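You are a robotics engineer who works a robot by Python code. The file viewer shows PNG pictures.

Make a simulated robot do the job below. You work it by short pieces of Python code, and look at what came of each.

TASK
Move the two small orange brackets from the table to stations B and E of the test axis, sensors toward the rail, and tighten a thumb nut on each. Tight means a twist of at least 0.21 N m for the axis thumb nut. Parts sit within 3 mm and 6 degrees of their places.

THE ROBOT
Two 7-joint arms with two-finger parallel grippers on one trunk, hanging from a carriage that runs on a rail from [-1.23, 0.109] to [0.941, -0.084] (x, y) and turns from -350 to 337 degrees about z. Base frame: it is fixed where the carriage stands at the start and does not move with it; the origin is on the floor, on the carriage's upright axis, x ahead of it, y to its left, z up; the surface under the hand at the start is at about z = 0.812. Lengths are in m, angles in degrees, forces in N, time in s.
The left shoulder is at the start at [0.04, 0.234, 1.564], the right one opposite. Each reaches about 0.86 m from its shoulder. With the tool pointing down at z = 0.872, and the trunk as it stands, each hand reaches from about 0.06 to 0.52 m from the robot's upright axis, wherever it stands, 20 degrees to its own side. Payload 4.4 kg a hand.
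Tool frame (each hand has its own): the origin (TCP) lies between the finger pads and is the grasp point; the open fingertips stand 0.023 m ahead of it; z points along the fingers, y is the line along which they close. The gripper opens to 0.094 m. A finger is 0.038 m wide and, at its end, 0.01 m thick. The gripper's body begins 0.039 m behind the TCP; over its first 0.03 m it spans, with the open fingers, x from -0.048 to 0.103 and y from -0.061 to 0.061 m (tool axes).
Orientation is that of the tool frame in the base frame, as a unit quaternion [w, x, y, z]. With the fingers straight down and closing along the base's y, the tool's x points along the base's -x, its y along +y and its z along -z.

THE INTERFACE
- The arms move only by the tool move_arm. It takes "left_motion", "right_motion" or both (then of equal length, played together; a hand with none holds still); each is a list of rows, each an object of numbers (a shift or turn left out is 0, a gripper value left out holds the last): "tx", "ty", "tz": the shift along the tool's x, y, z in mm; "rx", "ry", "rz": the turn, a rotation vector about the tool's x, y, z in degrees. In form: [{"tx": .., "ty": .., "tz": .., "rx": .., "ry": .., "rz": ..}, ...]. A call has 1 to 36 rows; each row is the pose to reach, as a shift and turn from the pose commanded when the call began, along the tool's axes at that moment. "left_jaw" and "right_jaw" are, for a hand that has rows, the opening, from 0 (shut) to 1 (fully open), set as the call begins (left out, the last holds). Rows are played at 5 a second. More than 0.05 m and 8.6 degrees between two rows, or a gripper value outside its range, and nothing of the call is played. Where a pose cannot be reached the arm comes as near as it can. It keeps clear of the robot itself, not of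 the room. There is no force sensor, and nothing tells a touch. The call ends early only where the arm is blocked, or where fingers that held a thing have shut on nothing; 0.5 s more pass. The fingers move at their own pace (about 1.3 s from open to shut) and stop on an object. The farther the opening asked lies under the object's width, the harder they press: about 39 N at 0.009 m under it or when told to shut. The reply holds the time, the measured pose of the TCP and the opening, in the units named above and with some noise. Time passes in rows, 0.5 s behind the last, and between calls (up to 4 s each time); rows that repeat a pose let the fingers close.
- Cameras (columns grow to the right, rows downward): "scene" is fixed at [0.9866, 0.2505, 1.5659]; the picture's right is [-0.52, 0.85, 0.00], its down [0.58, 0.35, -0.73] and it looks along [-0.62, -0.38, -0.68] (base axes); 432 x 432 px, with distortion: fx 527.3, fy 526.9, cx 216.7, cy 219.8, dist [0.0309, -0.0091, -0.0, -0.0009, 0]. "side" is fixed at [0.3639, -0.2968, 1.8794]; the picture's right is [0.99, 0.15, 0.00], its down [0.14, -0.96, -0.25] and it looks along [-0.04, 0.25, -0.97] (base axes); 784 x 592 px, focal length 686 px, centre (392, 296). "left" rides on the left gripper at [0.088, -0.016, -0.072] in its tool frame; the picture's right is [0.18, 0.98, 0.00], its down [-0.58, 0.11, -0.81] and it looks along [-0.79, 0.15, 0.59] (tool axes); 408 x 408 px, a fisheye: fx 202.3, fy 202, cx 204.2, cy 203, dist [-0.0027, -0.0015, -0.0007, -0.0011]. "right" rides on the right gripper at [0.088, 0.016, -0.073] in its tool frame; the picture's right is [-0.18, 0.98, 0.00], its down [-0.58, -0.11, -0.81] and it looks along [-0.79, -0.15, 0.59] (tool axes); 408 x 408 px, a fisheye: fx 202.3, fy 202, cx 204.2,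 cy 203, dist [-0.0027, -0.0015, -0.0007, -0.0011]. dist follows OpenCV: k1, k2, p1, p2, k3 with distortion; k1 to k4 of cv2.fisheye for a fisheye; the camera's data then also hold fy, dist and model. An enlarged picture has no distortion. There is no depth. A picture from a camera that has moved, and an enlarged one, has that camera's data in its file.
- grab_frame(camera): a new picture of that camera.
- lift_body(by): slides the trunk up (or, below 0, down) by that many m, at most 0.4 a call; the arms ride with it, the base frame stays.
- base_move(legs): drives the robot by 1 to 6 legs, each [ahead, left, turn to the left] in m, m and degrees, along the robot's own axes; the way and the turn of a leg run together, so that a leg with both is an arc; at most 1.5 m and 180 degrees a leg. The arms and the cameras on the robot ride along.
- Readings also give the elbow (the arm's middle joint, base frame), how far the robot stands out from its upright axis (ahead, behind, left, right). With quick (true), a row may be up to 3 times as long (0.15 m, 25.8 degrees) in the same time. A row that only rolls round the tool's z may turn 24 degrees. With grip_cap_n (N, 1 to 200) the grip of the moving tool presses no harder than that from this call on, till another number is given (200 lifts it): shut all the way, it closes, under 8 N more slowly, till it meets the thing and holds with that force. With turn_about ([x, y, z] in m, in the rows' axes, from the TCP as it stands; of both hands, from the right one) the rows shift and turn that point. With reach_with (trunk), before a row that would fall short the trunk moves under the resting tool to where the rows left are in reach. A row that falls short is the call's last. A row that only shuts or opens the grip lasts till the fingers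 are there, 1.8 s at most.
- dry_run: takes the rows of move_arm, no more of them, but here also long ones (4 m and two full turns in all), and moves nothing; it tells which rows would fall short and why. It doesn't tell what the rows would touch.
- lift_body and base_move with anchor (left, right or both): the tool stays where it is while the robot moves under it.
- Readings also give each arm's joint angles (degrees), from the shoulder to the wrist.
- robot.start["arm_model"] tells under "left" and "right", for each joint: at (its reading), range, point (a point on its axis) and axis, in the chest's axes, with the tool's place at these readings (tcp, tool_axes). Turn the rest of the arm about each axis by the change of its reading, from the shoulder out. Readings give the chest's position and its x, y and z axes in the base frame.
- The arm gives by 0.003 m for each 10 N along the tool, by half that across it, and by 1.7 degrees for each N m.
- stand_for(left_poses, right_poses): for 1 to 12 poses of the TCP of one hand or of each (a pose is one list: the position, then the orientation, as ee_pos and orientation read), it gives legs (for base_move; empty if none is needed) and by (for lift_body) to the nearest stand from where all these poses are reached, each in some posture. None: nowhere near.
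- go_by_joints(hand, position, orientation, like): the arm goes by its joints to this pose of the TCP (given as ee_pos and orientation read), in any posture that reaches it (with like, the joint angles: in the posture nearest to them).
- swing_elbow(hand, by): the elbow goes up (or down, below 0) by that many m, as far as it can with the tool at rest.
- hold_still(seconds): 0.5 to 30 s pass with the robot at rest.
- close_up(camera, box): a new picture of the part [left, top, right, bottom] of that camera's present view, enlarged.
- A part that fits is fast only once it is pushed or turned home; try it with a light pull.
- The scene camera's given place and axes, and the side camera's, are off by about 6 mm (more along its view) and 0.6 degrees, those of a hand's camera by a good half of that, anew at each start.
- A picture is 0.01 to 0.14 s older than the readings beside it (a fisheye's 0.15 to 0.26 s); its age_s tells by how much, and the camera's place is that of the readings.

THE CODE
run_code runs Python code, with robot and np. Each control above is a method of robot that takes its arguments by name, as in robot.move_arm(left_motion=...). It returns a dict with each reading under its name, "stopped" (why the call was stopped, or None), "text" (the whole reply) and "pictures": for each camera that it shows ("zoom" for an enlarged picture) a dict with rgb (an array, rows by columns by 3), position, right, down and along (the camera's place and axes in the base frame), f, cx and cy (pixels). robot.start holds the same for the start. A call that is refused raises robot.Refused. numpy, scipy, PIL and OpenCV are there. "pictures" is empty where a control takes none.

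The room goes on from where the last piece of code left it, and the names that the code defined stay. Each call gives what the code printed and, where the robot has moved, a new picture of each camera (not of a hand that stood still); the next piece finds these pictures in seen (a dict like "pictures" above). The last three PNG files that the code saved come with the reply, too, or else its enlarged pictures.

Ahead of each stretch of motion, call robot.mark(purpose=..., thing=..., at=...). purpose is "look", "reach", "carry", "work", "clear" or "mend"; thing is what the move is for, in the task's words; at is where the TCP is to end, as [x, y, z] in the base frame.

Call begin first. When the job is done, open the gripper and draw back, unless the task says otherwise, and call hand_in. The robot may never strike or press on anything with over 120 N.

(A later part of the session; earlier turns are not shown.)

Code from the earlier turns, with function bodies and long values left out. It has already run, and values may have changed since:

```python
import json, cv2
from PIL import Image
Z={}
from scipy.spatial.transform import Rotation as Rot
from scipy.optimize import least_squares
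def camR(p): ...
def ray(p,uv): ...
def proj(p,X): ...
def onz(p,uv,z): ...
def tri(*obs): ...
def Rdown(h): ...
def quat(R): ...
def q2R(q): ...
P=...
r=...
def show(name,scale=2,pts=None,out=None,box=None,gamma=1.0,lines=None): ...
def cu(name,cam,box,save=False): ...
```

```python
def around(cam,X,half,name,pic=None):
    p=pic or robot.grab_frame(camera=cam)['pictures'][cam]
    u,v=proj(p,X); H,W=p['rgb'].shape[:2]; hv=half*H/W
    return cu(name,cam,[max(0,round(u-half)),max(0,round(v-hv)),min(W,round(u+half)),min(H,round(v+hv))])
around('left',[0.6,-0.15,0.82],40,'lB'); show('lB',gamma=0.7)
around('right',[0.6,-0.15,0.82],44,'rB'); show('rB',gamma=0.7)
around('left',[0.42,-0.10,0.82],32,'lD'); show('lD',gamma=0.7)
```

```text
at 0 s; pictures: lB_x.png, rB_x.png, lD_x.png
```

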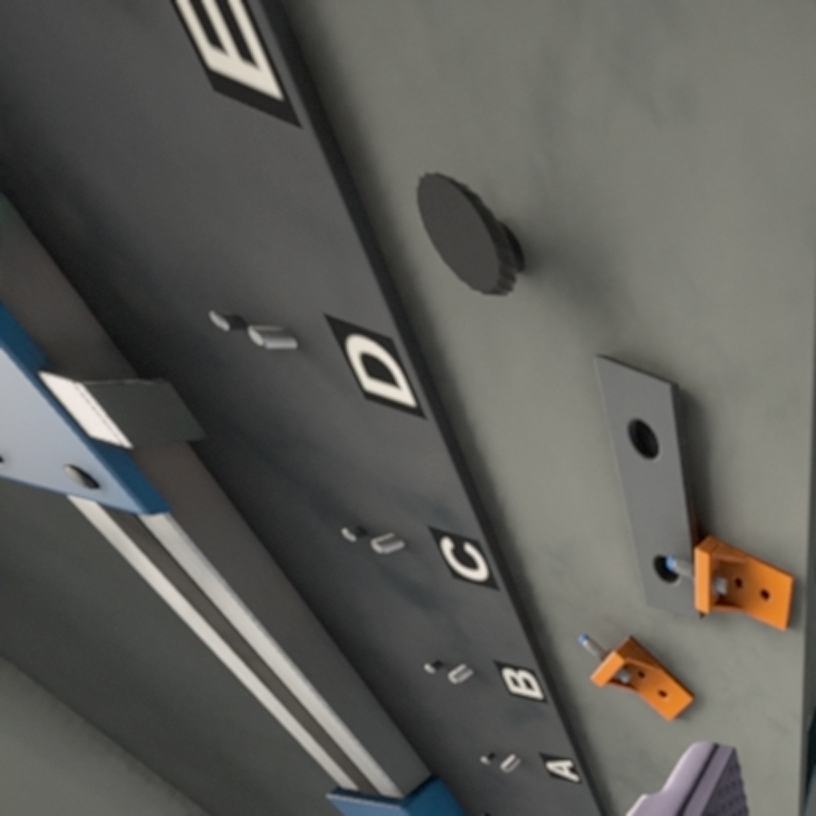

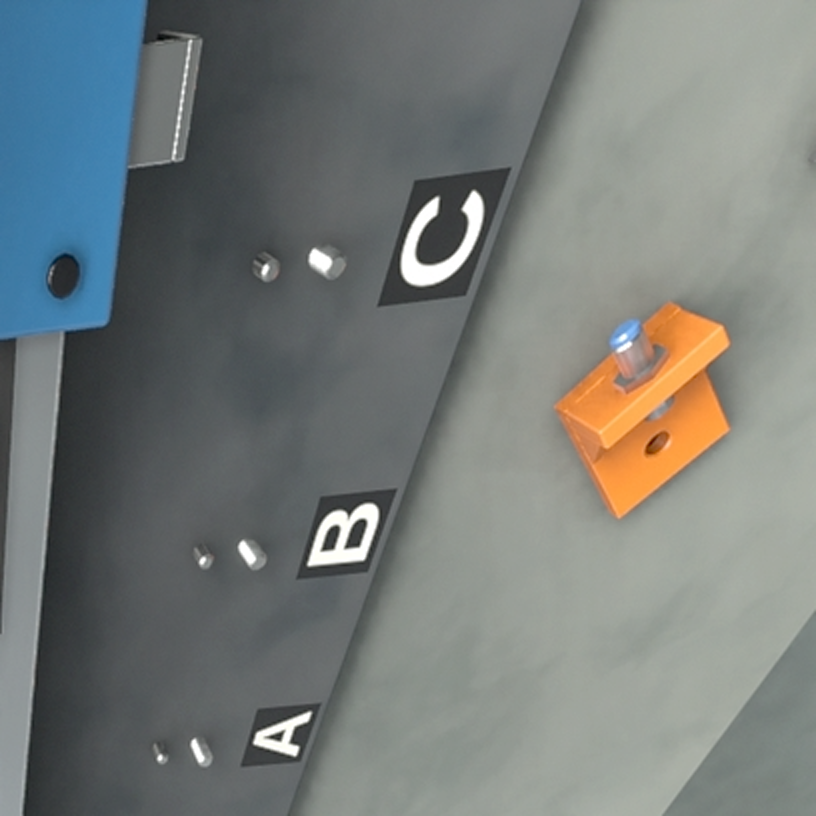

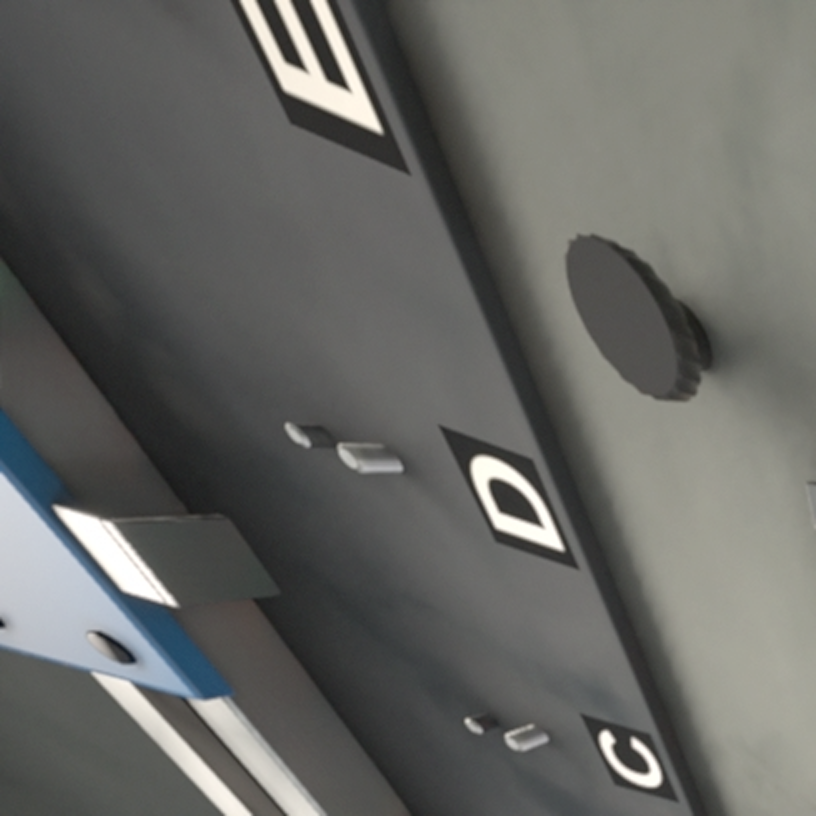

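```python
OBS=[]  # (picture name, feature, uv, sigma)
def add(name,sc,d,sig=0.7):
    for f,uv in d.items(): OBS.append((name,f,np.array(uv,float)/sc,sig))
def lab(S,c): return {('lab',S,su,sv):q for (su,sv),q in zip([(-1,1),(1,1),(1,-1),(-1,-1)],c) if q is not None}
add('s2',1,{**lab('C',[(41,49),(146,73),(127,177),(21,153)]),**lab('B',[(345,118),(451,143),(433,248),(326,223)]),**lab('A',[(651,189),(758,213),(742,320),(634,295)])})
add('s3',1,{**lab('F',[(75,83),(178,107),(154,208),(50,184)]),**lab('E',[(370,151),(473,174),(451,277),(346,253)]),**lab('D',[(667,219),(771,243),(751,347),(645,322)])})
add('c2',1,{**lab('A',[(205,369),(158,416),(110,380),(158,334)]),**lab('B',[(334,238),(291,282),(244,249),(288,207)])})
add('c5',1,{**lab('E',[(274,291),(229,335),(167,301),(213,258)]),**lab('F',[(393,170),(352,210),(292,179),(333,139)])})
add('rB',2,{**lab('C',[(511,167),(466,294),(377,306),(414,181)]),**lab('B',[(397,489),(367,571),(296,579),(320,497)]),**lab('A',[(321,703),(300,761),(241,767),(257,708)])})
add('lD',2,{**lab('D',[(533,460),(579,569),(496,540),(440,425)]),**lab('C',[(650,735),(679,802),(614,783),(581,713)]),**lab('E',[None,(411,176),(290,123),None])})
add('lB',2,{**lab('B',[(533,669),(547,703),(511,696),(494,660)]),**lab('A',[(573,758),(583,783),(552,777),(540,752)])})
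add('s2',1,{('stud','B'):(378,319),('pin','B'):(361,390),('stud','A'):(693,392),('pin','A'):(677,464),('stud','C'):(67,246),('pin','C'):(51,318)},1)
add('s3',1,{('stud','E'):(379,342),('pin','E'):(363,412),('stud','F'):(77,272),('pin','F'):(61,342),('stud','D'):(685,413),('pin','D'):(668,484)},1)
add('c2',1,{('stud','B'):(223,179),('pin','B'):(193,167),('stud','A'):(88,306),('pin','A'):(60,290),('stud','C'):(344,65),('pin','C'):(315,54)},1)
add('c5',1,{('stud','E'):(139,222),('pin','E'):(100,211),('stud','F'):(264,103),('pin','F'):(226,95)},1)
def br(b,**k): return {('br',b,f):uv for f,uv in k.items()}
add('cb1',2,br('b1',rtp=(589,631),rtm=(342,676),rbp=(590,662),rbm=(345,709),h1=(445,553),h2=(423,442),wfm=(272,247),wfp=(512,206),wbm=(280,291),wbp=(521,249)))
add('cb2',2,br('b2',rtp=(681,532),rtm=(526,682),rbp=(679,563),rbm=(526,714),h1=(516,538),h2=(417,463),wfm=(241,352),wbm=(277,386),wfp=(398,212),wbp=(437,242),fbm=(230,484)))
add('sb',1.5,br('b2',rtp=(355,15),rtm=(532,76),h1=(416,122),wbp=(294,204),wbm=(474,268),wfp=(283,240),wfm=(463,305),fbp=(257,291)))
add('sb',1.5,br('b1',rtp=(858,554),rtm=(978,706),h1=(847,678),wbp=(683,671),wbm=(802,827),wfp=(651,694),wfm=(769,851),fbp=(611,731),fbm=(731,885)))
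add('lb2',2,br('b2',rtp=(679,391),rtm=(648,592),h1=(573,458),h2=(467,409),wfp=(305,279),wbp=(354,298),wfm=(306,511),wbm=(352,528),fbp=(362,228)))
add('lb1',2,br('b1',rtp=(722,594),rtm=(605,699),rbp=(735,573),h1=(573,568),h2=(466,470),wfp=(331,354),wbp=(381,402),wfm=(214,487),wbm=(265,531),fbp=(416,269)))
add('rb1',2,br('b1',rtp=(487,499),rtm=(300,651),h1=(367,524),fbm=(190,461),fbp=(385,283),wfp=(477,324),wbp=(488,356),wfm=(267,503),wbm=(279,533)))
add('s4',1,{('nut','n1'):(696,298),('nut','n2'):(69,188)},1); add('c3',1,{('nut','n1'):(176,145)},1); add('c4',1,{('nut','n2'):(215,179)},1); add('lD',2,{('nut','n1'):(622,318)},1.5)
for n in Z:
    Z[n].setdefault('cam',{'s':'side','c':'scene','l':'left','r':'right'}[n[0]]); Z[n]['view']=Z[n]['cam']+'0'
d2=np.radians
# parameters: name -> (initial/prior, sigma)
PAR={'plate':([0.603,-0.168,0.815,d2(-5)],[1,1,1,1]),'ztab':([0.805],[1]),
 'pl':([0.08,0.018,0.016,0.010,0.014,0.036],[0.0002,1,1,1,1,1]),
 'bd':([0.017,0.016,0.040,0.006,0.032,0.008],[1]*6),'b1':([0.599,-0.024,d2(43)],[1]*3),'b2':([0.513,0.068,d2(77)],[1]*3),
 'n1':([0.397,-0.038],[1,1]),'n2':([0.154,-0.029],[1,1]),'nh':([0.03],[1]),
 'scene':([0]*6,[.004,.004,.007]+[d2(.4)]*3),'side':([0]*6,[.004,.004,.007]+[d2(.4)]*3),
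 'left':([0]*6,[.0022,.0022,.004]+[d2(.25)]*3),'right':([0]*6,[.0022,.0022,.004]+[d2(.25)]*3),
 'left0':([0]*6,[.0005]*3+[d2(.1)]*3),'right0':([0]*6,[.0005]*3+[d2(.1)]*3)}
V={k:np.array(v[0],float) for k,v in PAR.items()}
def Rz(a): c,s=np.cos(a),np.sin(a); return np.array([[c,-s,0],[s,c,0],[0,0,1]])
def brloc(V,f):
    w,Lr,Lf,t,H,wt=V['bd']; d=V['pl'][1]
    if f=='h1': return np.array([0,0,t])
    if f=='h2': return np.array([-d,0,t])
    y=w if f[2]=='p' else -w
    return np.array({'rt':[Lr,y,t],'rb':[Lr,y,0],'fb':[-Lf,y,0],'wf':[-Lf,y,H],'wb':[-Lf+wt,y,H]}[f[:2]])
def feat(V,f):
    if f[0] in('lab','stud','pin','studb','pinb'):
        pitch,d,hs,hp,lh,lv=V['pl']; u=(1-'ABCDEF'.index(f[1]))*pitch
        q=[u+f[2]*lh,lv+f[3]*lh,0] if f[0]=='lab' else {'stud':[u,0,hs],'pin':[u,-d,hp],'studb':[u,0,0],'pinb':[u,-d,0]}[f[0]]
        return V['plate'][:3]+Rz(V['plate'][3])@q
    if f[0]=='br':
        b=V[f[1]]; return np.array([b[0],b[1],V['ztab'][0]])+Rz(b[2])@brloc(V,f[2])
    if f[0]=='nut': return np.array([*V[f[1]],V['ztab'][0]+V['nh'][0]])
    if f[0]=='pt': return V[f[1]]
def corr(p,V_=None):
    V_=V_ or V; p=dict(Z[p] if isinstance(p,str) else p); R=camR(p); o=np.array(p['position'])
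    for k in (p['cam'],p.get('view')):
        if k in V_: o=o+R@V_[k][:3]; R=R@Rot.from_rotvec(V_[k][3:]).as_matrix()
    p['position']=o; p['right'],p['down'],p['along']=R.T; return p
def solve(verbose=True):
    global V,COV
    keys=list(PAR); 
    for k in keys: V.setdefault(k,np.array(PAR[k][0],float))
    idx=np.cumsum([0]+[len(PAR[k][0]) for k in keys])
    x0=np.concatenate([V[k] for k in keys]); pr=np.concatenate([PAR[k][0] for k in keys]); sg=np.concatenate([PAR[k][1] for k in keys])
    un=lambda x:{k:x[a:b] for k,a,b in zip(keys,idx[:-1],idx[1:])}
    names=sorted({o[0] for o in OBS}); G={n:[o for o in OBS if o[0]==n] for n in names}
    def res(x):
        W=un(x); out=[]
        for n in names:
            g=G[n]; out.append(((np.atleast_2d(proj(corr(n,W),np.array([feat(W,o[1]) for o in g])))-[o[2] for o in g])/np.array([o[3] for o in g])[:,None]).ravel())
        return np.concatenate(out+[(x-pr)/sg])
    r=least_squares(res,x0,x_scale=0.001,loss='soft_l1',f_scale=2.5); V=un(r.x); sd=un(np.sqrt(np.diag(np.linalg.inv(r.jac.T@r.jac))))
    if verbose:
        i=0; s=''
        for n in names:
            m=2*len(G[n]); s+=f"{n}:{np.sqrt(np.mean(r.fun[i:i+m]**2)):.2f} "; i+=m
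        print(s)
        for k in keys: print(k,np.round(V[k]*1000,2),'+-',np.round(sd[k]*1000,2))
solve()
```

```text
c2:0.79 c3:0.92 c4:0.77 c5:0.75 cb1:0.62 cb2:0.98 lB:0.79 lD:0.77 lb1:0.65 lb2:1.27 rB:0.37 rb1:0.96 s2:0.57 s3:0.66 s4:0.44 sb:0.92 
plate [ 600.9  -169.19  811.55  -84.65] +- [2.11 1.74 2.18 2.59]
ztab [799.85] +- [2.2]
pl [79.93 18.02 16.3  11.38 13.89 37.06] +- [0.18 0.1  0.27 0.28 0.04 0.13]
bd [16.85 15.89 37.76  7.49 31.17  7.31] +- [0.05 0.1  0.13 0.16 0.18 0.08]
b1 [595.62 -25.71 753.82] +- [2.08 1.73 2.85]
b2 [ 509.55   66.32 1354.73] +- [2.06 1.73 3.05]
n1 [394.38 -39.59] +- [2.05 1.74]
n2 [150.87 -31.17] +- [2.18 1.95]
nh [33.95] +- [0.49]
scene [-0.18  2.22 -0.26  2.76 -5.06 -1.64] +- [2.4  2.31 2.33 1.11 2.15 2.07]
side [ 2.97  1.16  3.4   3.64 -7.75  2.16] +- [2.46 2.47 2.45 1.99 1.66 2.51]
left [ 1.93  1.55  1.3   1.64 -1.9   2.82] +- [1.74 1.74 2.31 2.13 2.72 2.53]
right [-2.73 -1.13 -4.92 -3.28  1.63 -4.79] +- [1.81 1.74 2.41 2.91 2.88 3.04]
left0 [ 0.09  0.08  0.02  0.26 -0.3   0.44] +- [0.5  0.5  0.5  1.64 1.66 1.67]
right0 [-0.13 -0.06 -0.07 -0.51  0.26 -0.71] +- [0.5  0.5  0.5  1.68 1.67 1.71]
at 0 s; pictures: none, as the robot has not moved
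```

```python
from scipy.spatial.transform import Slerp
AM=robot.start['arm_model']
def fk(h,q):
    m=AM[h]; R=np.eye(3); t=np.zeros(3); pts=[]
    for i in range(7):
        p=np.array(m['point'][i]); a=np.array(m['axis'][i]); a/=np.linalg.norm(a); pts.append(R@p+t)
        Ri=Rot.from_rotvec(a*d2(q[i]-m['at'][i])).as_matrix(); t=t+R@(p-Ri@p); R=R@Ri
    return R@m['tcp']+t, R@np.array(m['tool_axes']).T, pts
def row(p0,R0,p,R):
    t=R0.T@(np.array(p)-p0)*1000; r=np.degrees(Rot.from_matrix(R0.T@R).as_rotvec())
    return dict(zip(['tx','ty','tz','rx','ry','rz'],map(float,[*t,*r])))
rail=np.array([2.171,-0.193,0]); rail/=np.linalg.norm(rail)
def sim(h,b,turn,lift,way):
    Rb=Rz(d2(turn)); p0=Rb@robot.start[h+'_ee_pos']+rail*b+[0,0,lift]; R0=Rb@Rdown(180)
    rows=[row(p0,R0,w[:3],Rdown(w[3])) for w in way]
    r=robot.dry_run(**{h+'_motion':rows}); return r
way=[(0.58,-0.04,0.92,43),(0.58,-0.04,0.83,43),(0.58,-0.04,0.89,43),(0.6,-0.19,0.89,85),(0.6,-0.19,0.84,85),(0.6,-0.19,0.9,85),(0.505,0.045,0.9,77),(0.505,0.045,0.83,77),(0.505,0.045,0.9,77),(0.36,-0.17,0.9,85),(0.36,-0.17,0.84,85),(0.36,-0.17,0.9,85),(0.394,-0.04,0.85,120),(0.6,-0.17,0.87,85),(0.15,-0.03,0.85,150),(0.36,-0.15,0.87,85)]
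for st in [(0.03,15,-0.3),(0.05,30,-0.22),(0.1,30,-0.18),(0.05,40,-0.2),(0.0,45,-0.22)]:
    r=sim('right',*st,way); print(st,r['text'])
print(r.keys())
for st in [(0.25,0,-0.2)]:
    r=sim('left',*st,way); print(st,r['text'])
```

```text
(0.03, 15, -0.3) right hand would fall short: row 1 (row 1: joint 6, 7 at its end (1 is at the shoulder); short by 0.01 m and 9.0 degrees; another posture of the arm reaches the last pose; with reach_with the robot looks for a place from which the rows are in reach)
(0.05, 30, -0.22) every row is in reach
(0.1, 30, -0.18) every row is in reach
(0.05, 40, -0.2) every row is in reach
(0.0, 45, -0.22) every row is in reach
dict_keys(['stopped', 'text', 'every row is in reach', 'pictures'])
(0.25, 0, -0.2) every row is in reach
at 0 s; pictures: scene, side
```

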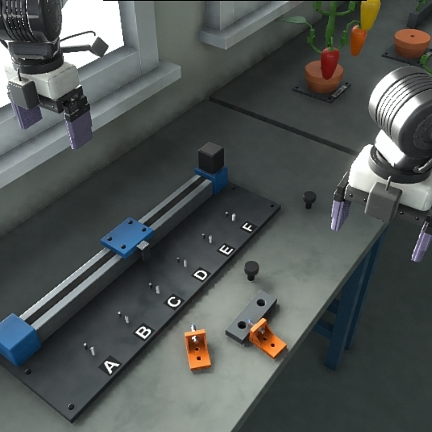

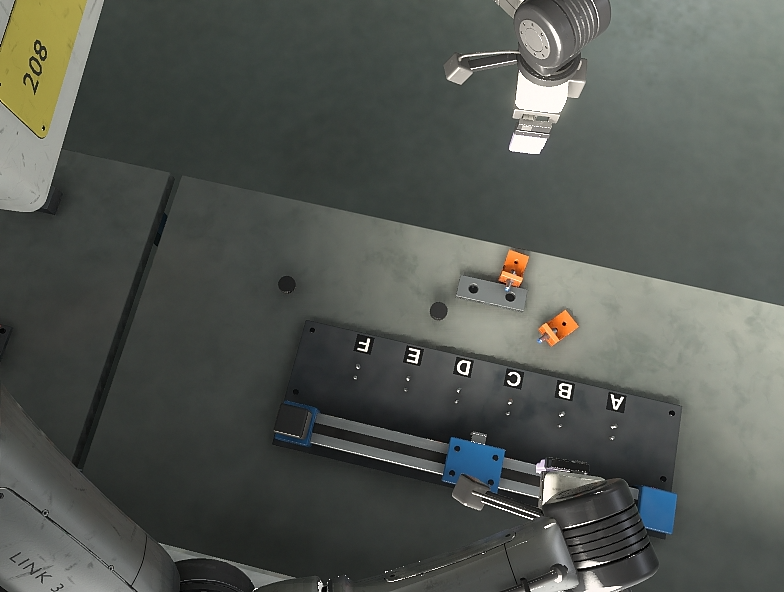

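```python
from scipy.optimize import minimize
def ik(h,p,R,q0=None):
    rg=np.array(AM[h]['range']); q0=np.array(q0 if q0 is not None else AM[h]['at'])
    def f(q):
        t,Rq,_=fk(h,q); m=np.minimum(q-rg[:,0],rg[:,1]-q)
        return np.concatenate([(t-p)*3000,np.degrees(Rot.from_matrix(R.T@Rq).as_rotvec())*10,np.exp(-m/15)])
    r=least_squares(f,q0,bounds=(rg[:,0],rg[:,1]),max_nfev=150); return r.x,np.linalg.norm(r.fun[:6])
for st in [(0.08,28,-0.19),(0.1,35,-0.17)]:
    print(st); Rb=Rz(d2(st[1])); c=rail*st[0]+[0,0,1.564+st[2]]
    for w in [way[i] for i in (0,1,4,7,10,12,14)]:
        q,e=ik('right',Rb.T@(np.array(w[:3])-c),Rb.T@Rdown(w[3]),[33,36,-41,82,47,-89,120]); print(w,q.round(0),round(e,2))
around('right',np.array(robot.start['right_ee_pos'])+[0,0.047,-0.012],55,'rf1'); show('rf1')
around('right',np.array(robot.start['right_ee_pos'])+[0,-0.047,-0.012],55,'rf2'); show('rf2')
cu('cf','scene',[0,70,100,170]); show('cf')
```

```text
(0.08, 28, -0.19)
(0.58, -0.04, 0.92, 43) [   7.   -9.   13.  103.  -11. -108.  150.] 0.0
(0.58, -0.04, 0.83, 43) [  5.  -6.  12.  89.  -7. -93. 153.] 0.0
(0.6, -0.19, 0.84, 85) [  2.  46. -26.  93.  43. -75. 144.] 0.01
(0.505, 0.045, 0.83, 77) [  2.   2. -15.  92.   3. -94. 147.] 0.0
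(0.36, -0.17, 0.84, 85) [-35.  21.  -8. 122.  12. -84. 140.] 0.01
(0.394, -0.04, 0.85, 120) [ -2.  34. -46. 115.  21. -89. 139.] 0.0
(0.15, -0.03, 0.85, 150) [-21.  23. -65. 120. -10. -91. 124.] 0.01
(0.1, 35, -0.17)
(0.58, -0.04, 0.92, 43) [   0.   -8.   18.  108.   -8. -106.  152.] 0.0
(0.58, -0.04, 0.83, 43) [ -1.  -6.  18.  93.  -6. -90. 154.] 0.0
(0.6, -0.19, 0.84, 85) [-12.  48. -18.  96.  42. -70. 148.] 0.02
(0.505, 0.045, 0.83, 77) [ -5.   1.  -9.  96.   1. -91. 147.] 0.0
(0.36, -0.17, 0.84, 85) [-43.  12.  -1. 121.   9. -77. 137.] 0.0
(0.394, -0.04, 0.85, 120) [-14.  31. -37. 116.  15. -86. 139.] 0.01
(0.15, -0.03, 0.85, 150) [-24.  21. -64. 116. -13. -87. 131.] 0.0
at 0 s; pictures: rf1_x.png, rf2_x.png, cf_x.png
```

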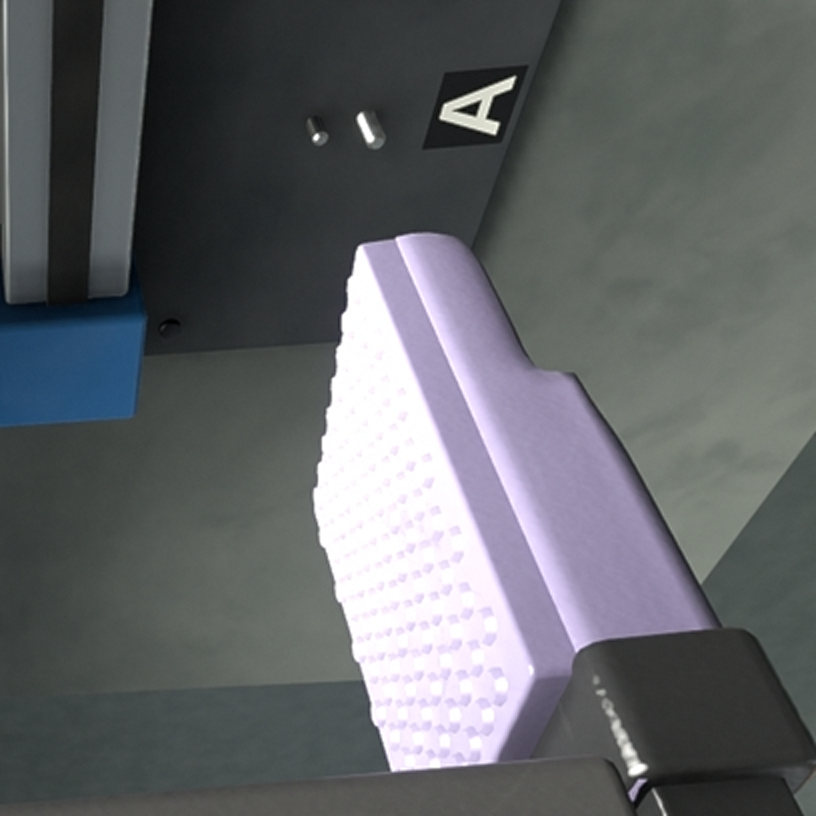

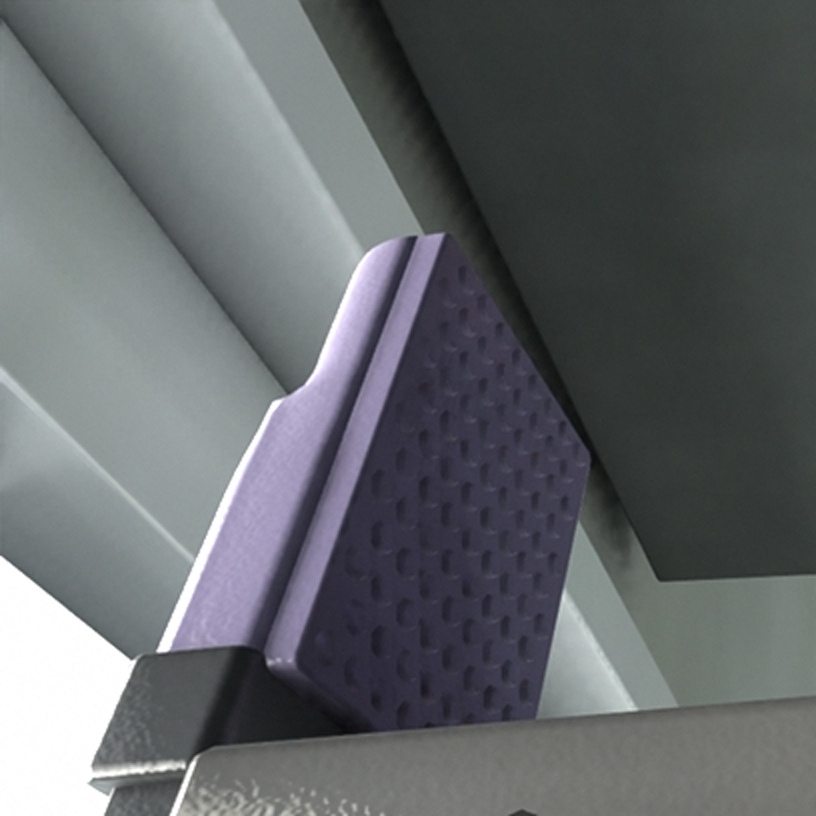

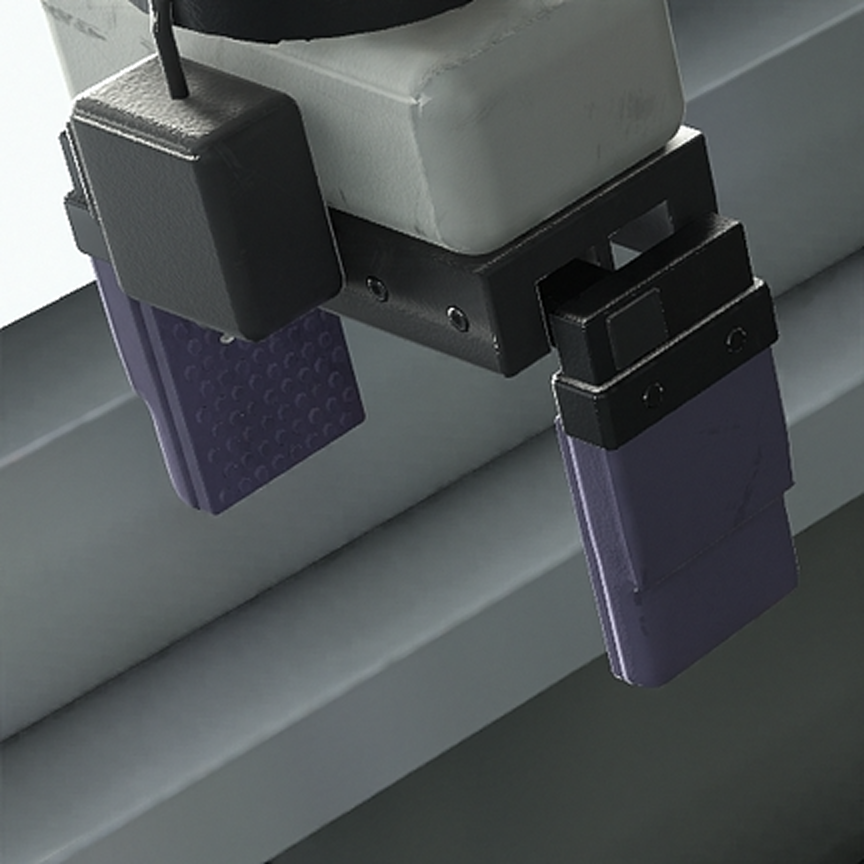

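```python
a=np.arctan2(0.1849,0.9828); e=np.arctan2(0.5917,0.8061)
al=np.array([-np.cos(e)*np.cos(a),-np.cos(e)*np.sin(a),np.sin(e)]); ri=np.array([-np.sin(a),np.cos(a),0])
MR=np.array([ri,np.cross(al,ri),al]).T; MP=np.array([0.088,0.0164,-0.0728]); print(MR.T)
def toolpose(p,V_=None):
    V_=V_ or V; p=Z[p] if isinstance(p,str) else p
    R=camR(p); o=np.array(p['position']); k=p.get('view')
    if k in V_: o=o+R@V_[k][:3]; R=R@Rot.from_rotvec(V_[k][3:]).as_matrix()
    Rt=R@MR.T; return o-Rt@MP,Rt
for n,uv,y in [('rf1',(360,245),.047),('rf1',(314,500),.047),('rf1',(535,677),.047),('rf2',(449,231),-.047),('rf2',(591,458),-.047),('rf2',(297,665),-.047),('cf',(217,515),-.047),('cf',(367,420),-.047),('cf',(611,675),.047)]:
    Z[n]['view']=Z[n]['cam']+'0'
    tp,Rt=toolpose('rB'); o,d=ray(corr(n),np.array(uv)/2); o=Rt.T@(o-tp); d=Rt.T@d
    print(n,(o+d*(y-o[1])/d[1])*1000)
_feat=feat
def feat(V,f):
    if f[0]=='fin':
        tp,Rt=toolpose(f[1],V); return tp+Rt@[f[2]*V['fin'][0],f[3]*V['fin'][1],V['fin'][2+f[4]]]
    return _feat(V,f)
PAR['fin']=([0.019,0.047,0.023,-0.023],[.0005,.0003,.0004,.005])
add('rf1',2,{('fin','rB',1,1,0):(360,245),('fin','rB',-1,1,0):(316,500),('fin','rB',1,1,1):(535,677)},1.5)
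add('rf2',2,{('fin','rB',1,-1,0):(449,231),('fin','rB',-1,-1,0):(591,458),('fin','rB',1,-1,1):(297,665)},1.5)
add('cf',2,{('fin','rB',-1,-1,0):(217,515),('fin','rB',1,-1,0):(367,420),('fin','rB',-1,1,0):(611,675)},1.5)
PAR['plate']=([0.601,-0.169,0.812,d2(-5)],[1,1,0.001,1])
solve()
print(toolpose('rB'))
```

```text
[[-0.1849  0.9828  0.    ]
 [-0.5815 -0.1094 -0.8061]
 [-0.7922 -0.149   0.5917]]
rf1 [22.2293 47.     21.1591]
rf1 [-13.5115  47.      21.9267]
rf1 [ 21.9212  47.     -29.0693]
rf2 [ 21.7177 -47.      22.0378]
rf2 [-15.2819 -47.      21.9613]
rf2 [ 21.8288 -47.     -28.8042]
cf [-17.1386 -47.      22.5891]
cf [ 19.7628 -47.      22.6899]
cf [-16.8393  47.      22.7164]
c2:0.79 c3:0.89 c4:0.74 c5:0.76 cb1:0.61 cb2:0.96 cf:0.24 lB:0.79 lD:0.77 lb1:0.65 lb2:1.27 rB:0.41 rb1:0.99 rf1:1.10 rf2:0.41 s2:0.59 s3:0.66 s4:0.43 sb:0.92 
plate [ 602.72 -168.89  811.77  -84.54] +- [0.79 0.89 0.75 2.17]
ztab [800.07] +- [0.81]
pl [79.85 18.   16.3  11.39 13.87 37.03] +- [0.15 0.1  0.27 0.28 0.03 0.12]
bd [16.83 15.88 37.72  7.48 31.13  7.31] +- [0.04 0.1  0.12 0.16 0.17 0.07]
b1 [597.43 -25.53 754.06] +- [0.93 1.   2.49]
b2 [ 511.44   66.42 1354.71] +- [1.05 1.07 2.7 ]
n1 [396.37 -39.42] +- [0.96 0.99]
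n2 [153.1  -31.05] +- [1.21 1.21]
nh [33.89] +- [0.48]
scene [-0.44  3.46 -0.86  2.84 -5.62 -1.37] +- [1.89 1.23 1.88 1.07 1.88 1.75]
side [ 4.78  1.57  4.19  3.92 -7.52  2.01] +- [1.8  2.15 1.71 1.93 1.63 2.11]
left [ 1.66  2.53  2.96  1.65 -1.99  2.64] +- [1.3  1.16 1.35 2.11 2.54 2.38]
right [-2.29  0.42 -2.4  -1.81  2.14 -4.79] +- [0.32 0.47 0.64 2.16 2.34 1.84]
left0 [ 0.08  0.12  0.04  0.26 -0.31  0.41] +- [0.49 0.5  0.5  1.64 1.66 1.66]
right0 [-0.14 -0.06 -0.17  0.11  0.79 -0.51] +- [0.49 0.48 0.49 1.6  1.63 1.56]
fin [ 18.42  47.32  23.03 -28.25] +- [0.2  0.22 0.38 0.52]
(array([ 0.5351, -0.3173,  1.1318]), array([[-1.    , -0.0014, -0.0005],
       [-0.0014,  1.    , -0.0023],
       [ 0.0005, -0.0023, -1.    ]]))
at 0 s; pictures: none, as the robot has not moved
```

```python
way[0]=(0.58,-0.04,0.90,43)
for st in [(0,28,-0.15),(0,30,-0.17),(0,33,-0.15)]:
    print(st,sim('right',*st,way)['text']); Rb=Rz(d2(st[1])); c=rail*st[0]+[0,0,1.564+st[2]]
    for w in [way[i] for i in (0,1,4,7,10,12,14)]:
        q,e=ik('right',Rb.T@(np.array(w[:3])-c),Rb.T@Rdown(w[3]),[33,36,-41,82,47,-89,120]); print(w,q.round(0),round(e,2))
```

```text
(0, 28, -0.15) every row is in reach
(0.58, -0.04, 0.9, 43) [ 17.  -3.  16.  80.  -7. -95. 149.] 0.0
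(0.58, -0.04, 0.83, 43) [ 18.  -2.  18.  65.  -8. -82. 150.] 0.0
(0.6, -0.19, 0.84, 85) [ 14.  39. -26.  69.  43. -71. 129.] 0.0
(0.505, 0.045, 0.83, 77) [ 13.   5. -15.  73.   8. -84. 143.] 0.0
(0.36, -0.17, 0.84, 85) [-23.  27. -10. 108.  21. -79. 140.] 0.01
(0.394, -0.04, 0.85, 120) [  6.  35. -47. 101.  29. -79. 133.] 0.0
(0.15, -0.03, 0.85, 150) [-10.  29. -64. 115.   3. -84. 125.] 0.0
(0, 30, -0.17) every row is in reach
(0.58, -0.04, 0.9, 43) [ 16.  -3.  19.  85.  -8. -99. 148.] 0.0
(0.58, -0.04, 0.83, 43) [ 16.  -2.  19.  72.  -7. -87. 149.] 0.0
(0.6, -0.19, 0.84, 85) [ 11.  43. -25.  75.  46. -73. 132.] 0.0
(0.505, 0.045, 0.83, 77) [ 11.   6. -12.  79.   8. -88. 143.] 0.0
(0.36, -0.17, 0.84, 85) [-26.  28.  -8. 112.  22. -81. 142.] 0.02
(0.394, -0.04, 0.85, 120) [  4.  38. -44. 106.  29. -82. 135.] 0.0
(0.15, -0.03, 0.85, 150) [-11.  30. -64. 119.   3. -87. 128.] 0.0
(0, 33, -0.15) every row is in reach
(0.58, -0.04, 0.9, 43) [ 14.  -2.  22.  84.  -7. -96. 148.] 0.0
(0.58, -0.04, 0.83, 43) [ 15.  -2.  23.  70.  -7. -83. 149.] 0.0
(0.6, -0.19, 0.84, 85) [  8.  45. -27.  73.  49. -67. 133.] 0.0
(0.505, 0.045, 0.83, 77) [  9.   6.  -8.  77.   7. -85. 143.] 0.0
(0.36, -0.17, 0.84, 85) [-29.  21.  -0. 109.  18. -79. 135.] 0.01
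(0.394, -0.04, 0.85, 120) [  0.  37. -41. 104.  28. -78. 135.] 0.0
(0.15, -0.03, 0.85, 150) [-14.  29. -60. 116.   1. -83. 127.] 0.0
at 0 s; pictures: scene, side
```

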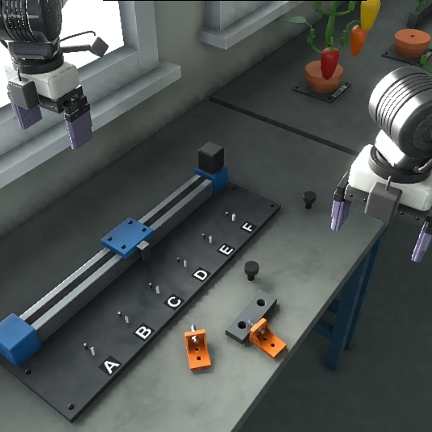

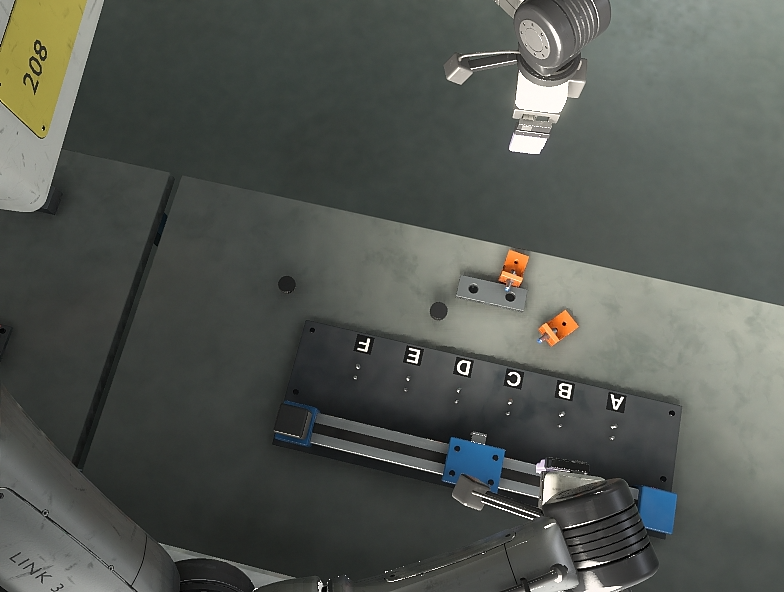

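```python
LOG=[]
def rep(r):
    global last; last=r; LOG.append({k:v for k,v in r.items() if k!='pictures'})
    R=q2R(r['right_orientation'])
    print('t',r['time'],'stop',r['stopped'],'pos',r['right_ee_pos'],'head %.2f'%np.degrees(np.arctan2(R[1,0],R[0,0])),'z',R[:,2],'w',r['right_gripper_width'],'q',r['right_joint angles'],'chest',r['chest position'])
def bpt(b,x,z): return np.array([V[b][0],V[b][1],V['ztab'][0]])+Rz(V[b][2])@[x,0,z]
g1=bpt('b1',-0.017,0.026)
robot.mark(purpose='reach',thing='first orange bracket',at=g1.tolist())
r=robot.base_move(legs=[[0,0,30]]); rep(r); print(r['text'])
if not r['stopped']:
    r=robot.lift_body(by=-0.17); rep(r); print(r['text'])
```

```text
t 2.0 stop None pos [0.6221, 0.0022, 1.1328] head -149.15 z [ 0.0005 -0.0019 -1.    ] w 0.0939 q [33.6, 36.7, -41.4, 82.4, 47.7, -89.9, 26.5] chest [0.0006, -0.0007, 1.5626]
time: 2.0
left_ee_pos: [0.3141, 0.3912, 1.1073]
left_orientation: [0.001, -0.266, 0.964, 0.0]
left_gripper_width: 0.0942
left_joint angles: [28.0, 27.4, -47.5, 94.0, 38.5, -94.1, 43.4]
left_elbow: [-0.0096, 0.4456, 1.2727]
right_ee_pos: [0.6221, 0.0022, 1.1328]
right_orientation: [0.0, -0.266, 0.964, -0.001]
right_gripper_width: 0.0939
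right_joint angles: [33.6, 36.7, -41.4, 82.4, 47.7, -89.9, 26.5]
right_elbow: [0.4267, -0.2596, 1.3144]
trunk travel left (down, up): [-0.701, 0.069]
robot x, y, heading: [-0.0015, 0.0022, 30.9]
stands out: [0.586, 0.094, 0.469, 0.526]
chest position: [0.0006, -0.0007, 1.5626]
chest axes: [[0.8585, 0.5128, 0.0], [-0.5128, 0.8585, -0.0002], [-0.0001, 0.0001, 1.0]]
t 4.6 stop None pos [0.6226, 0.0025, 0.963] head -149.15 z [ 0.  0. -1.] w 0.0939 q [33.6, 36.8, -41.3, 82.6, 47.7, -90.0, 26.6] chest [0.0006, 0.0006, 1.3942]
time: 4.6
left_ee_pos: [0.3136, 0.3929, 0.9388]
left_orientation: [0.001, -0.266, 0.964, 0.0]
left_gripper_width: 0.0942
left_joint angles: [28.0, 27.4, -47.4, 94.1, 38.5, -94.3, 43.4]
left_elbow: [-0.0108, 0.4453, 1.1011]
right_ee_pos: [0.6226, 0.0025, 0.963]
right_orientation: [0.0, -0.266, 0.964, 0.0]
right_gripper_width: 0.0939
right_joint angles: [33.6, 36.8, -41.3, 82.6, 47.7, -90.0, 26.6]
right_elbow: [0.4244, -0.2614, 1.148]
trunk travel left (down, up): [-0.531, 0.239]
robot x, y, heading: [-0.0015, 0.0021, 31.0]
stands out: [0.586, 0.094, 0.469, 0.526]
chest position: [0.0006, 0.0006, 1.3942]
chest axes: [[0.8584, 0.5131, 0.0002], [-0.5131, 0.8584, 0.0], [-0.0002, -0.0001, 1.0]]
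at 5 s; pictures: scene, right, left, side
```

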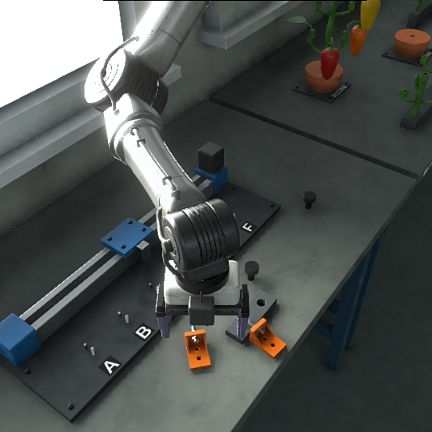

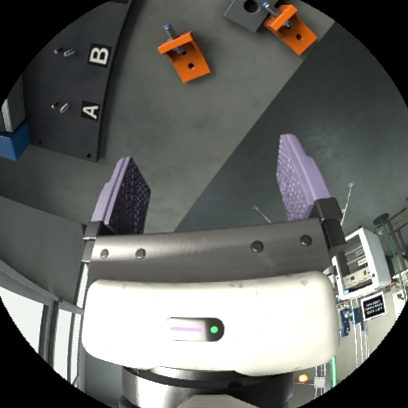

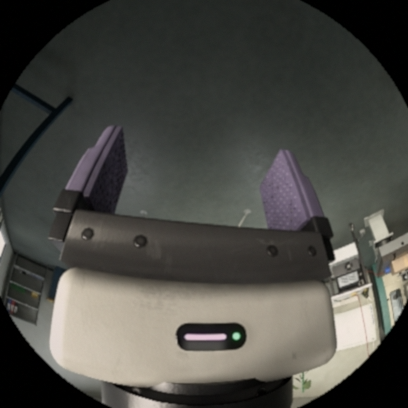

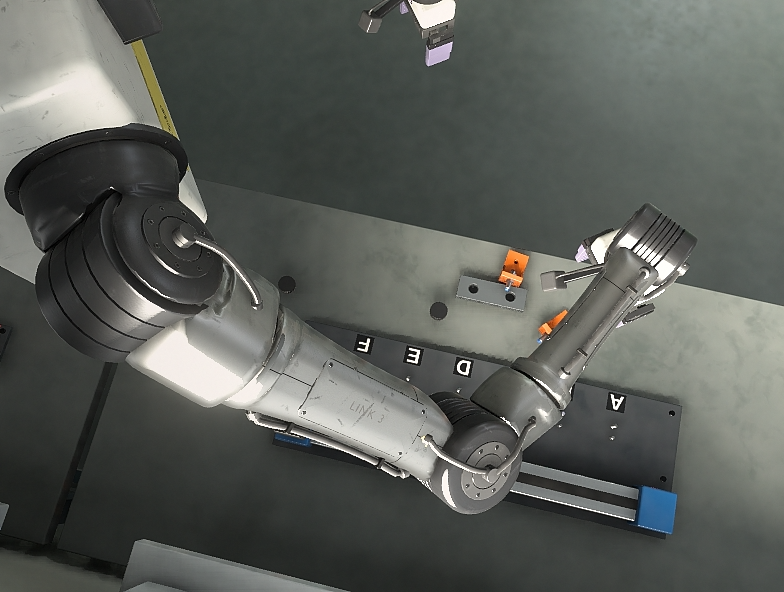

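```python
nview=0
def newview():
    global nview,VIEW; nview+=1; VIEW='right%d'%nview; return VIEW
def look(name,X,half,cam='right',scale=2,gamma=0.8,pts=None):
    p=around(cam,np.array(X),half,name); p['view']=VIEW if cam=='right' else None
    show(name,scale,gamma=gamma,pts=None if pts is None else proj(corr(name),np.array(pts))-0.5); return p
def useview(v=None): PAR[v or VIEW]=([0]*6,[.0007]*3+[d2(.12)]*3)
newview()
look('v1a',bpt('b1',-0.012,0.012),38); look('v1b',[0.64,-0.15,0.815],45); look('v1c',bpt('b2',-0.012,0.012),30)
print(proj(corr('v1a'),feat(V,('br','b1','h1')))*2)
```

```text
[489.8535 590.4485]
at 5 s; pictures: v1a_x.png, v1b_x.png, v1c_x.png
```

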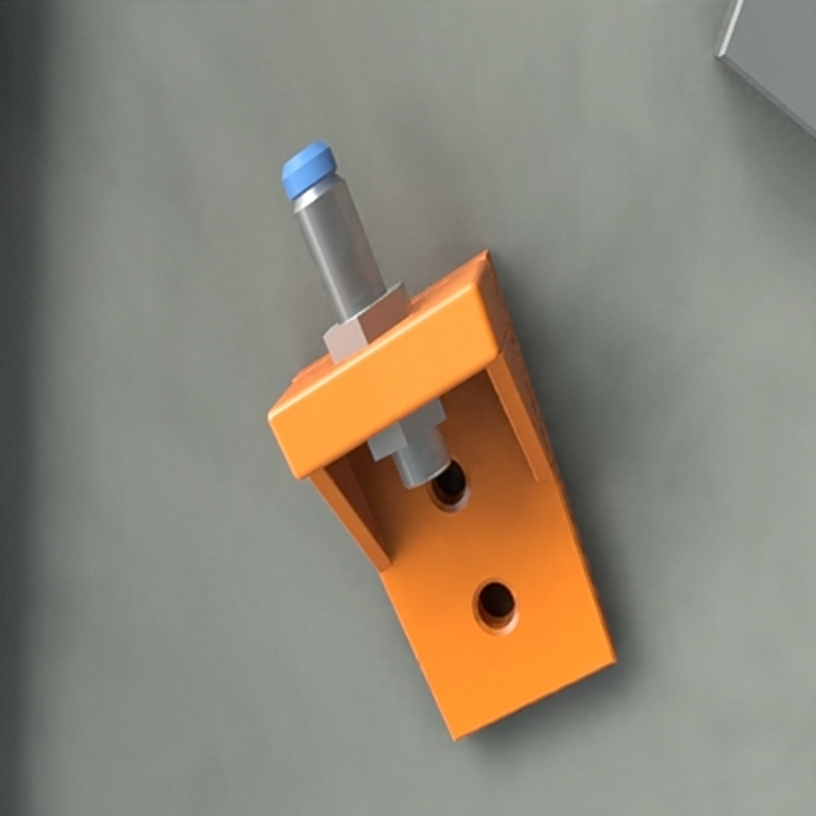

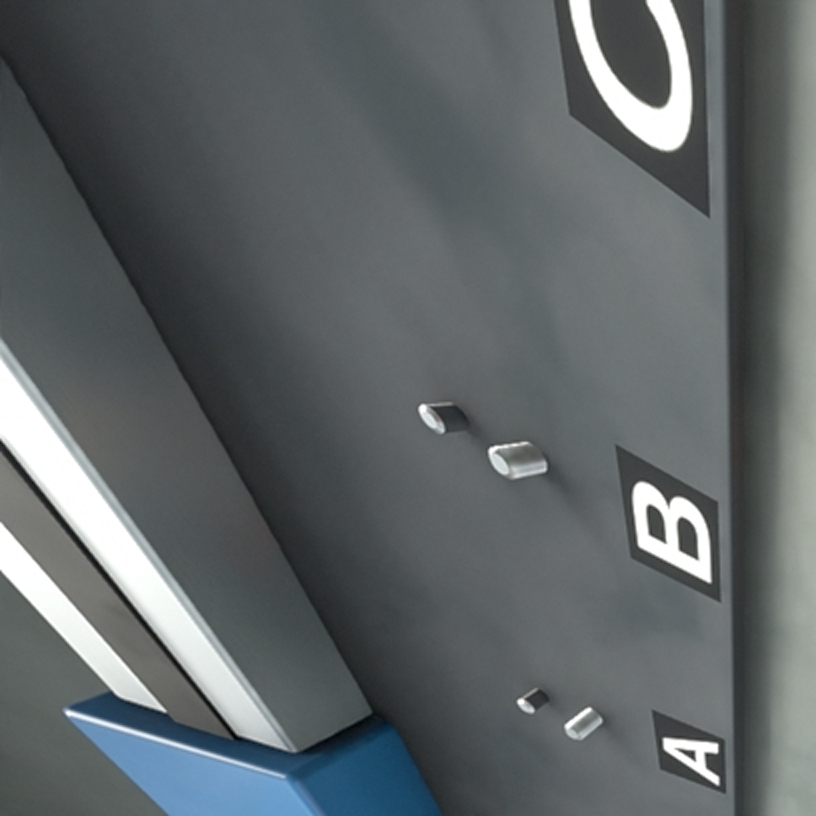

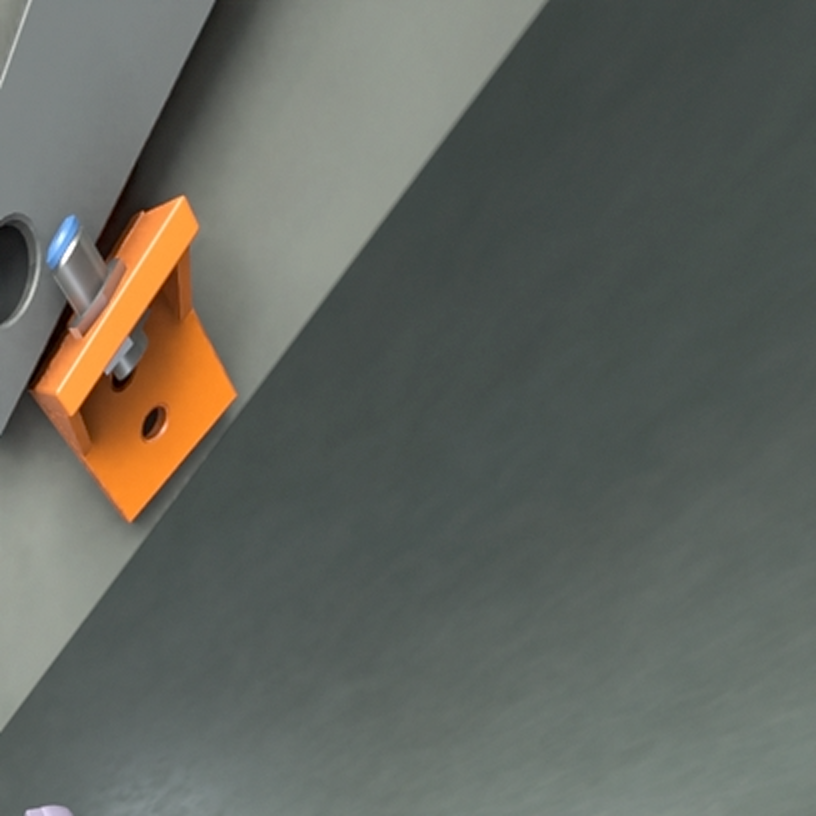

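```python
useview()
add('v1a',2,br('b1',rtp=(616,661),rtm=(455,741),h1=(496,605),wfp=(476,281),wbp=(502,354),wfm=(267,414),wbm=(297,481),fbp=(488,249)),1)
add('v1b',2,{**lab('B',[(718,501),(721,602),(631,556),(616,444)]),**lab('A',[(725,739),(726,794),(661,768),(652,709)]),**lab('C',[None,(710,217),(570,112),None]),('stud','B'):(499,462),('pin','B'):(429,418),('stud','A'):(574,731),('pin','A'):(525,706)})
add('v1c',2,br('b2',rtp=(238,395),rtm=(130,523),h1=(154,422),wfp=(184,195),wbp=(200,227),wfm=(54,391),wbm=(71,417)),1)
solve()
CP=np.array([0.6224,0.0024,0.963]); CH=210.85
def play(poses,jaw=None,dry=False,**kw):
    """poses: list of (x,y,z,heading) for the right hand, tool straight down"""
    global CP,CH
    R0=Rdown(CH); rows=[]
    for w in poses:
        t=R0.T@(np.array(w[:3])-CP)*1000
        rows.append(dict(tx=float(t[0]),ty=float(t[1]),tz=float(t[2]),rz=float(CH-w[3])))
    if dry: return robot.dry_run(right_motion=rows)['text']
    if jaw is not None: kw['right_jaw']=jaw
    r=robot.move_arm(right_motion=rows,**kw); CP=np.array(poses[-1][:3],float); CH=float(poses[-1][3])
    print('cmd',CP,round(CH,2)); rep(r); LOG[-1]['cmd']=(CP.copy(),CH); newview(); LOG[-1]['view']=VIEW
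    extra=[l for l in r['text'].split('\n') if not l.startswith(('time','left_','right_','trunk','robot x','stands','chest'))]
    if extra: print(extra)
    return r
def path(*way,v=0.03,w=8.0,nmin=3):
    """smooth (Bezier) path from the commanded pose through control points, eased at both ends"""
    from math import comb
    C=np.array([[*CP,CH]]+[list(x) for x in way],float); n=len(C)-1; t=np.linspace(0,1,400)[:,None]
    B=sum(comb(n,i)*t**i*(1-t)**(n-i)*C[i] for i in range(n+1))
    dB=np.diff(B,axis=0); s=np.r_[0,np.cumsum(np.maximum(np.linalg.norm(dB[:,:3],axis=1)/v,abs(dB[:,3])/w))]
    N=nmin
    while True:
        st=np.minimum(1,np.minimum(np.arange(1,N+1),np.arange(N,0,-1))/2.5)
        if st.sum()>=s[-1]: break
        N+=1
    u=np.cumsum(st)/st.sum()*s[-1]
    return [[float(np.interp(x,s,B[:,j])) for j in range(4)] for x in u]
g1=bpt('b1',-0.017,0.026); h1=np.degrees(V['b1'][2])
pp=path([*g1[:2],0.93,110],[*g1[:2],0.868,h1]); print(len(pp),play(pp,dry=True))
```

```text
c2:0.80 c3:0.90 c4:0.74 c5:0.77 cb1:0.59 cb2:0.95 cf:0.33 lB:0.80 lD:0.77 lb1:0.64 lb2:1.28 rB:0.39 rb1:0.96 rf1:1.08 rf2:0.42 s2:0.59 s3:0.67 s4:0.42 sb:0.93 v1a:0.48 v1b:0.47 v1c:0.60 
plate [ 603.64 -168.26  811.53  -85.71] +- [0.57 0.61 0.67 1.84]
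ztab [799.85] +- [0.72]
pl [79.96 18.02 16.26 11.37 13.89 37.11] +- [0.13 0.1  0.25 0.25 0.03 0.11]
bd [16.86 15.92 37.78  7.49 31.16  7.35] +- [0.04 0.09 0.11 0.16 0.17 0.07]
b1 [598.53 -24.65 752.89] +- [0.65 0.66 2.18]
b2 [ 512.54   67.51 1353.14] +- [0.75 0.73 2.39]
n1 [397.15 -38.34] +- [0.73 0.73]
n2 [153.56 -29.68] +- [0.99 1.  ]
nh [33.88] +- [0.47]
scene [-0.7   4.25 -2.96  2.79 -4.85 -0.55] +- [1.59 1.14 1.48 1.04 1.73 1.48]
side [ 4.98  1.26  3.14  4.54 -6.91  3.08] +- [1.76 2.08 1.54 1.87 1.59 1.8 ]
left [ 2.67  3.52  3.65  1.5  -2.57  3.48] +- [1.11 0.99 1.18 2.09 2.4  2.33]
right [-2.17  0.38 -3.02 -3.02  1.09 -4.39] +- [0.27 0.42 0.59 1.85 1.93 1.56]
left0 [ 0.13  0.15  0.05  0.24 -0.4   0.53] +- [0.5  0.5  0.5  1.64 1.66 1.67]
right0 [ 0.1   0.    0.08 -0.17  1.08  0.49] +- [0.47 0.46 0.45 1.48 1.4  1.38]
fin [ 18.53  47.52  23.01 -28.47] +- [0.2  0.21 0.37 0.49]
right1 [-0.23 -0.24 -0.83  0.15 -0.65 -1.13] +- [0.58 0.56 0.62 1.74 1.55 1.57]
23 every row is in reach
at 5 s; pictures: scene, side
```

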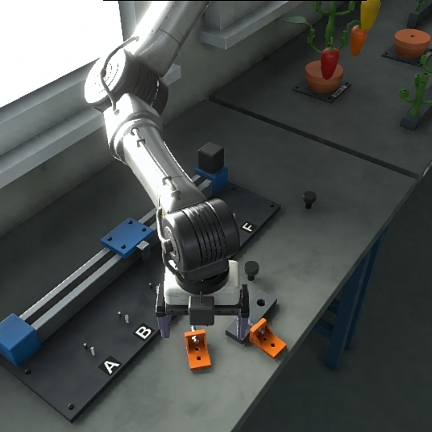

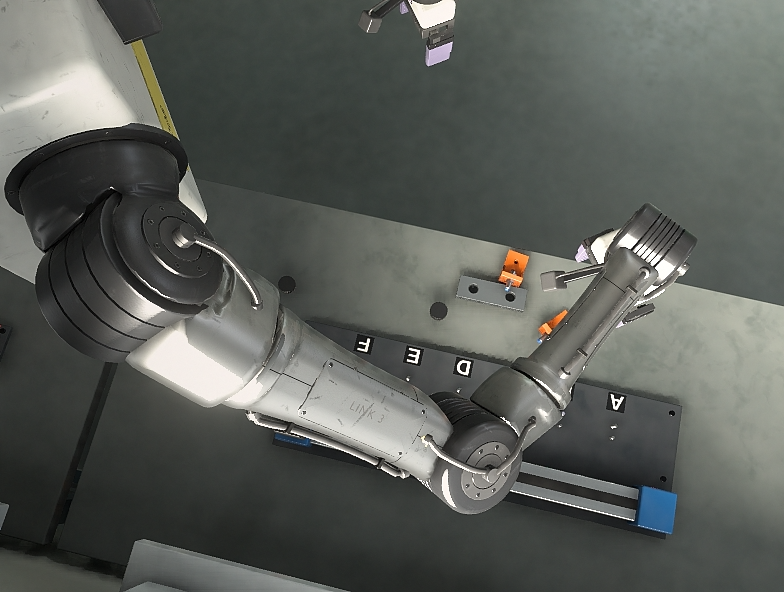

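```python
robot.mark(purpose='reach',thing='first orange bracket',at=g1.tolist())
r=play(pp,jaw=0.6); print(r['right_elbow'])
look('v2a',bpt('b1',-0.012,0.012),45); look('v2b',[0.6,-0.15,0.815],45)
print(proj(corr('v2a'),feat(V,('br','b1','h1')))*2)
```

```text
cmd [ 0.5861 -0.0363  0.868 ] 43.14
t 9.6 stop None pos [0.5844, -0.0369, 0.8671] head 43.43 z [ 0.0037  0.0015 -1.    ] w 0.0563 q [13.5, 10.4, 2.2, 78.9, 9.6, -92.8, 163.3] chest [0.0004, 0.0005, 1.394]
["right joints allow a turn about the tool's z of: [30.0, -360.0]"]
[0.2907, -0.1797, 1.0457]
[407.977  316.2807]
at 10 s; pictures: scene, right, side, v2a_x.png, v2b_x.png
```

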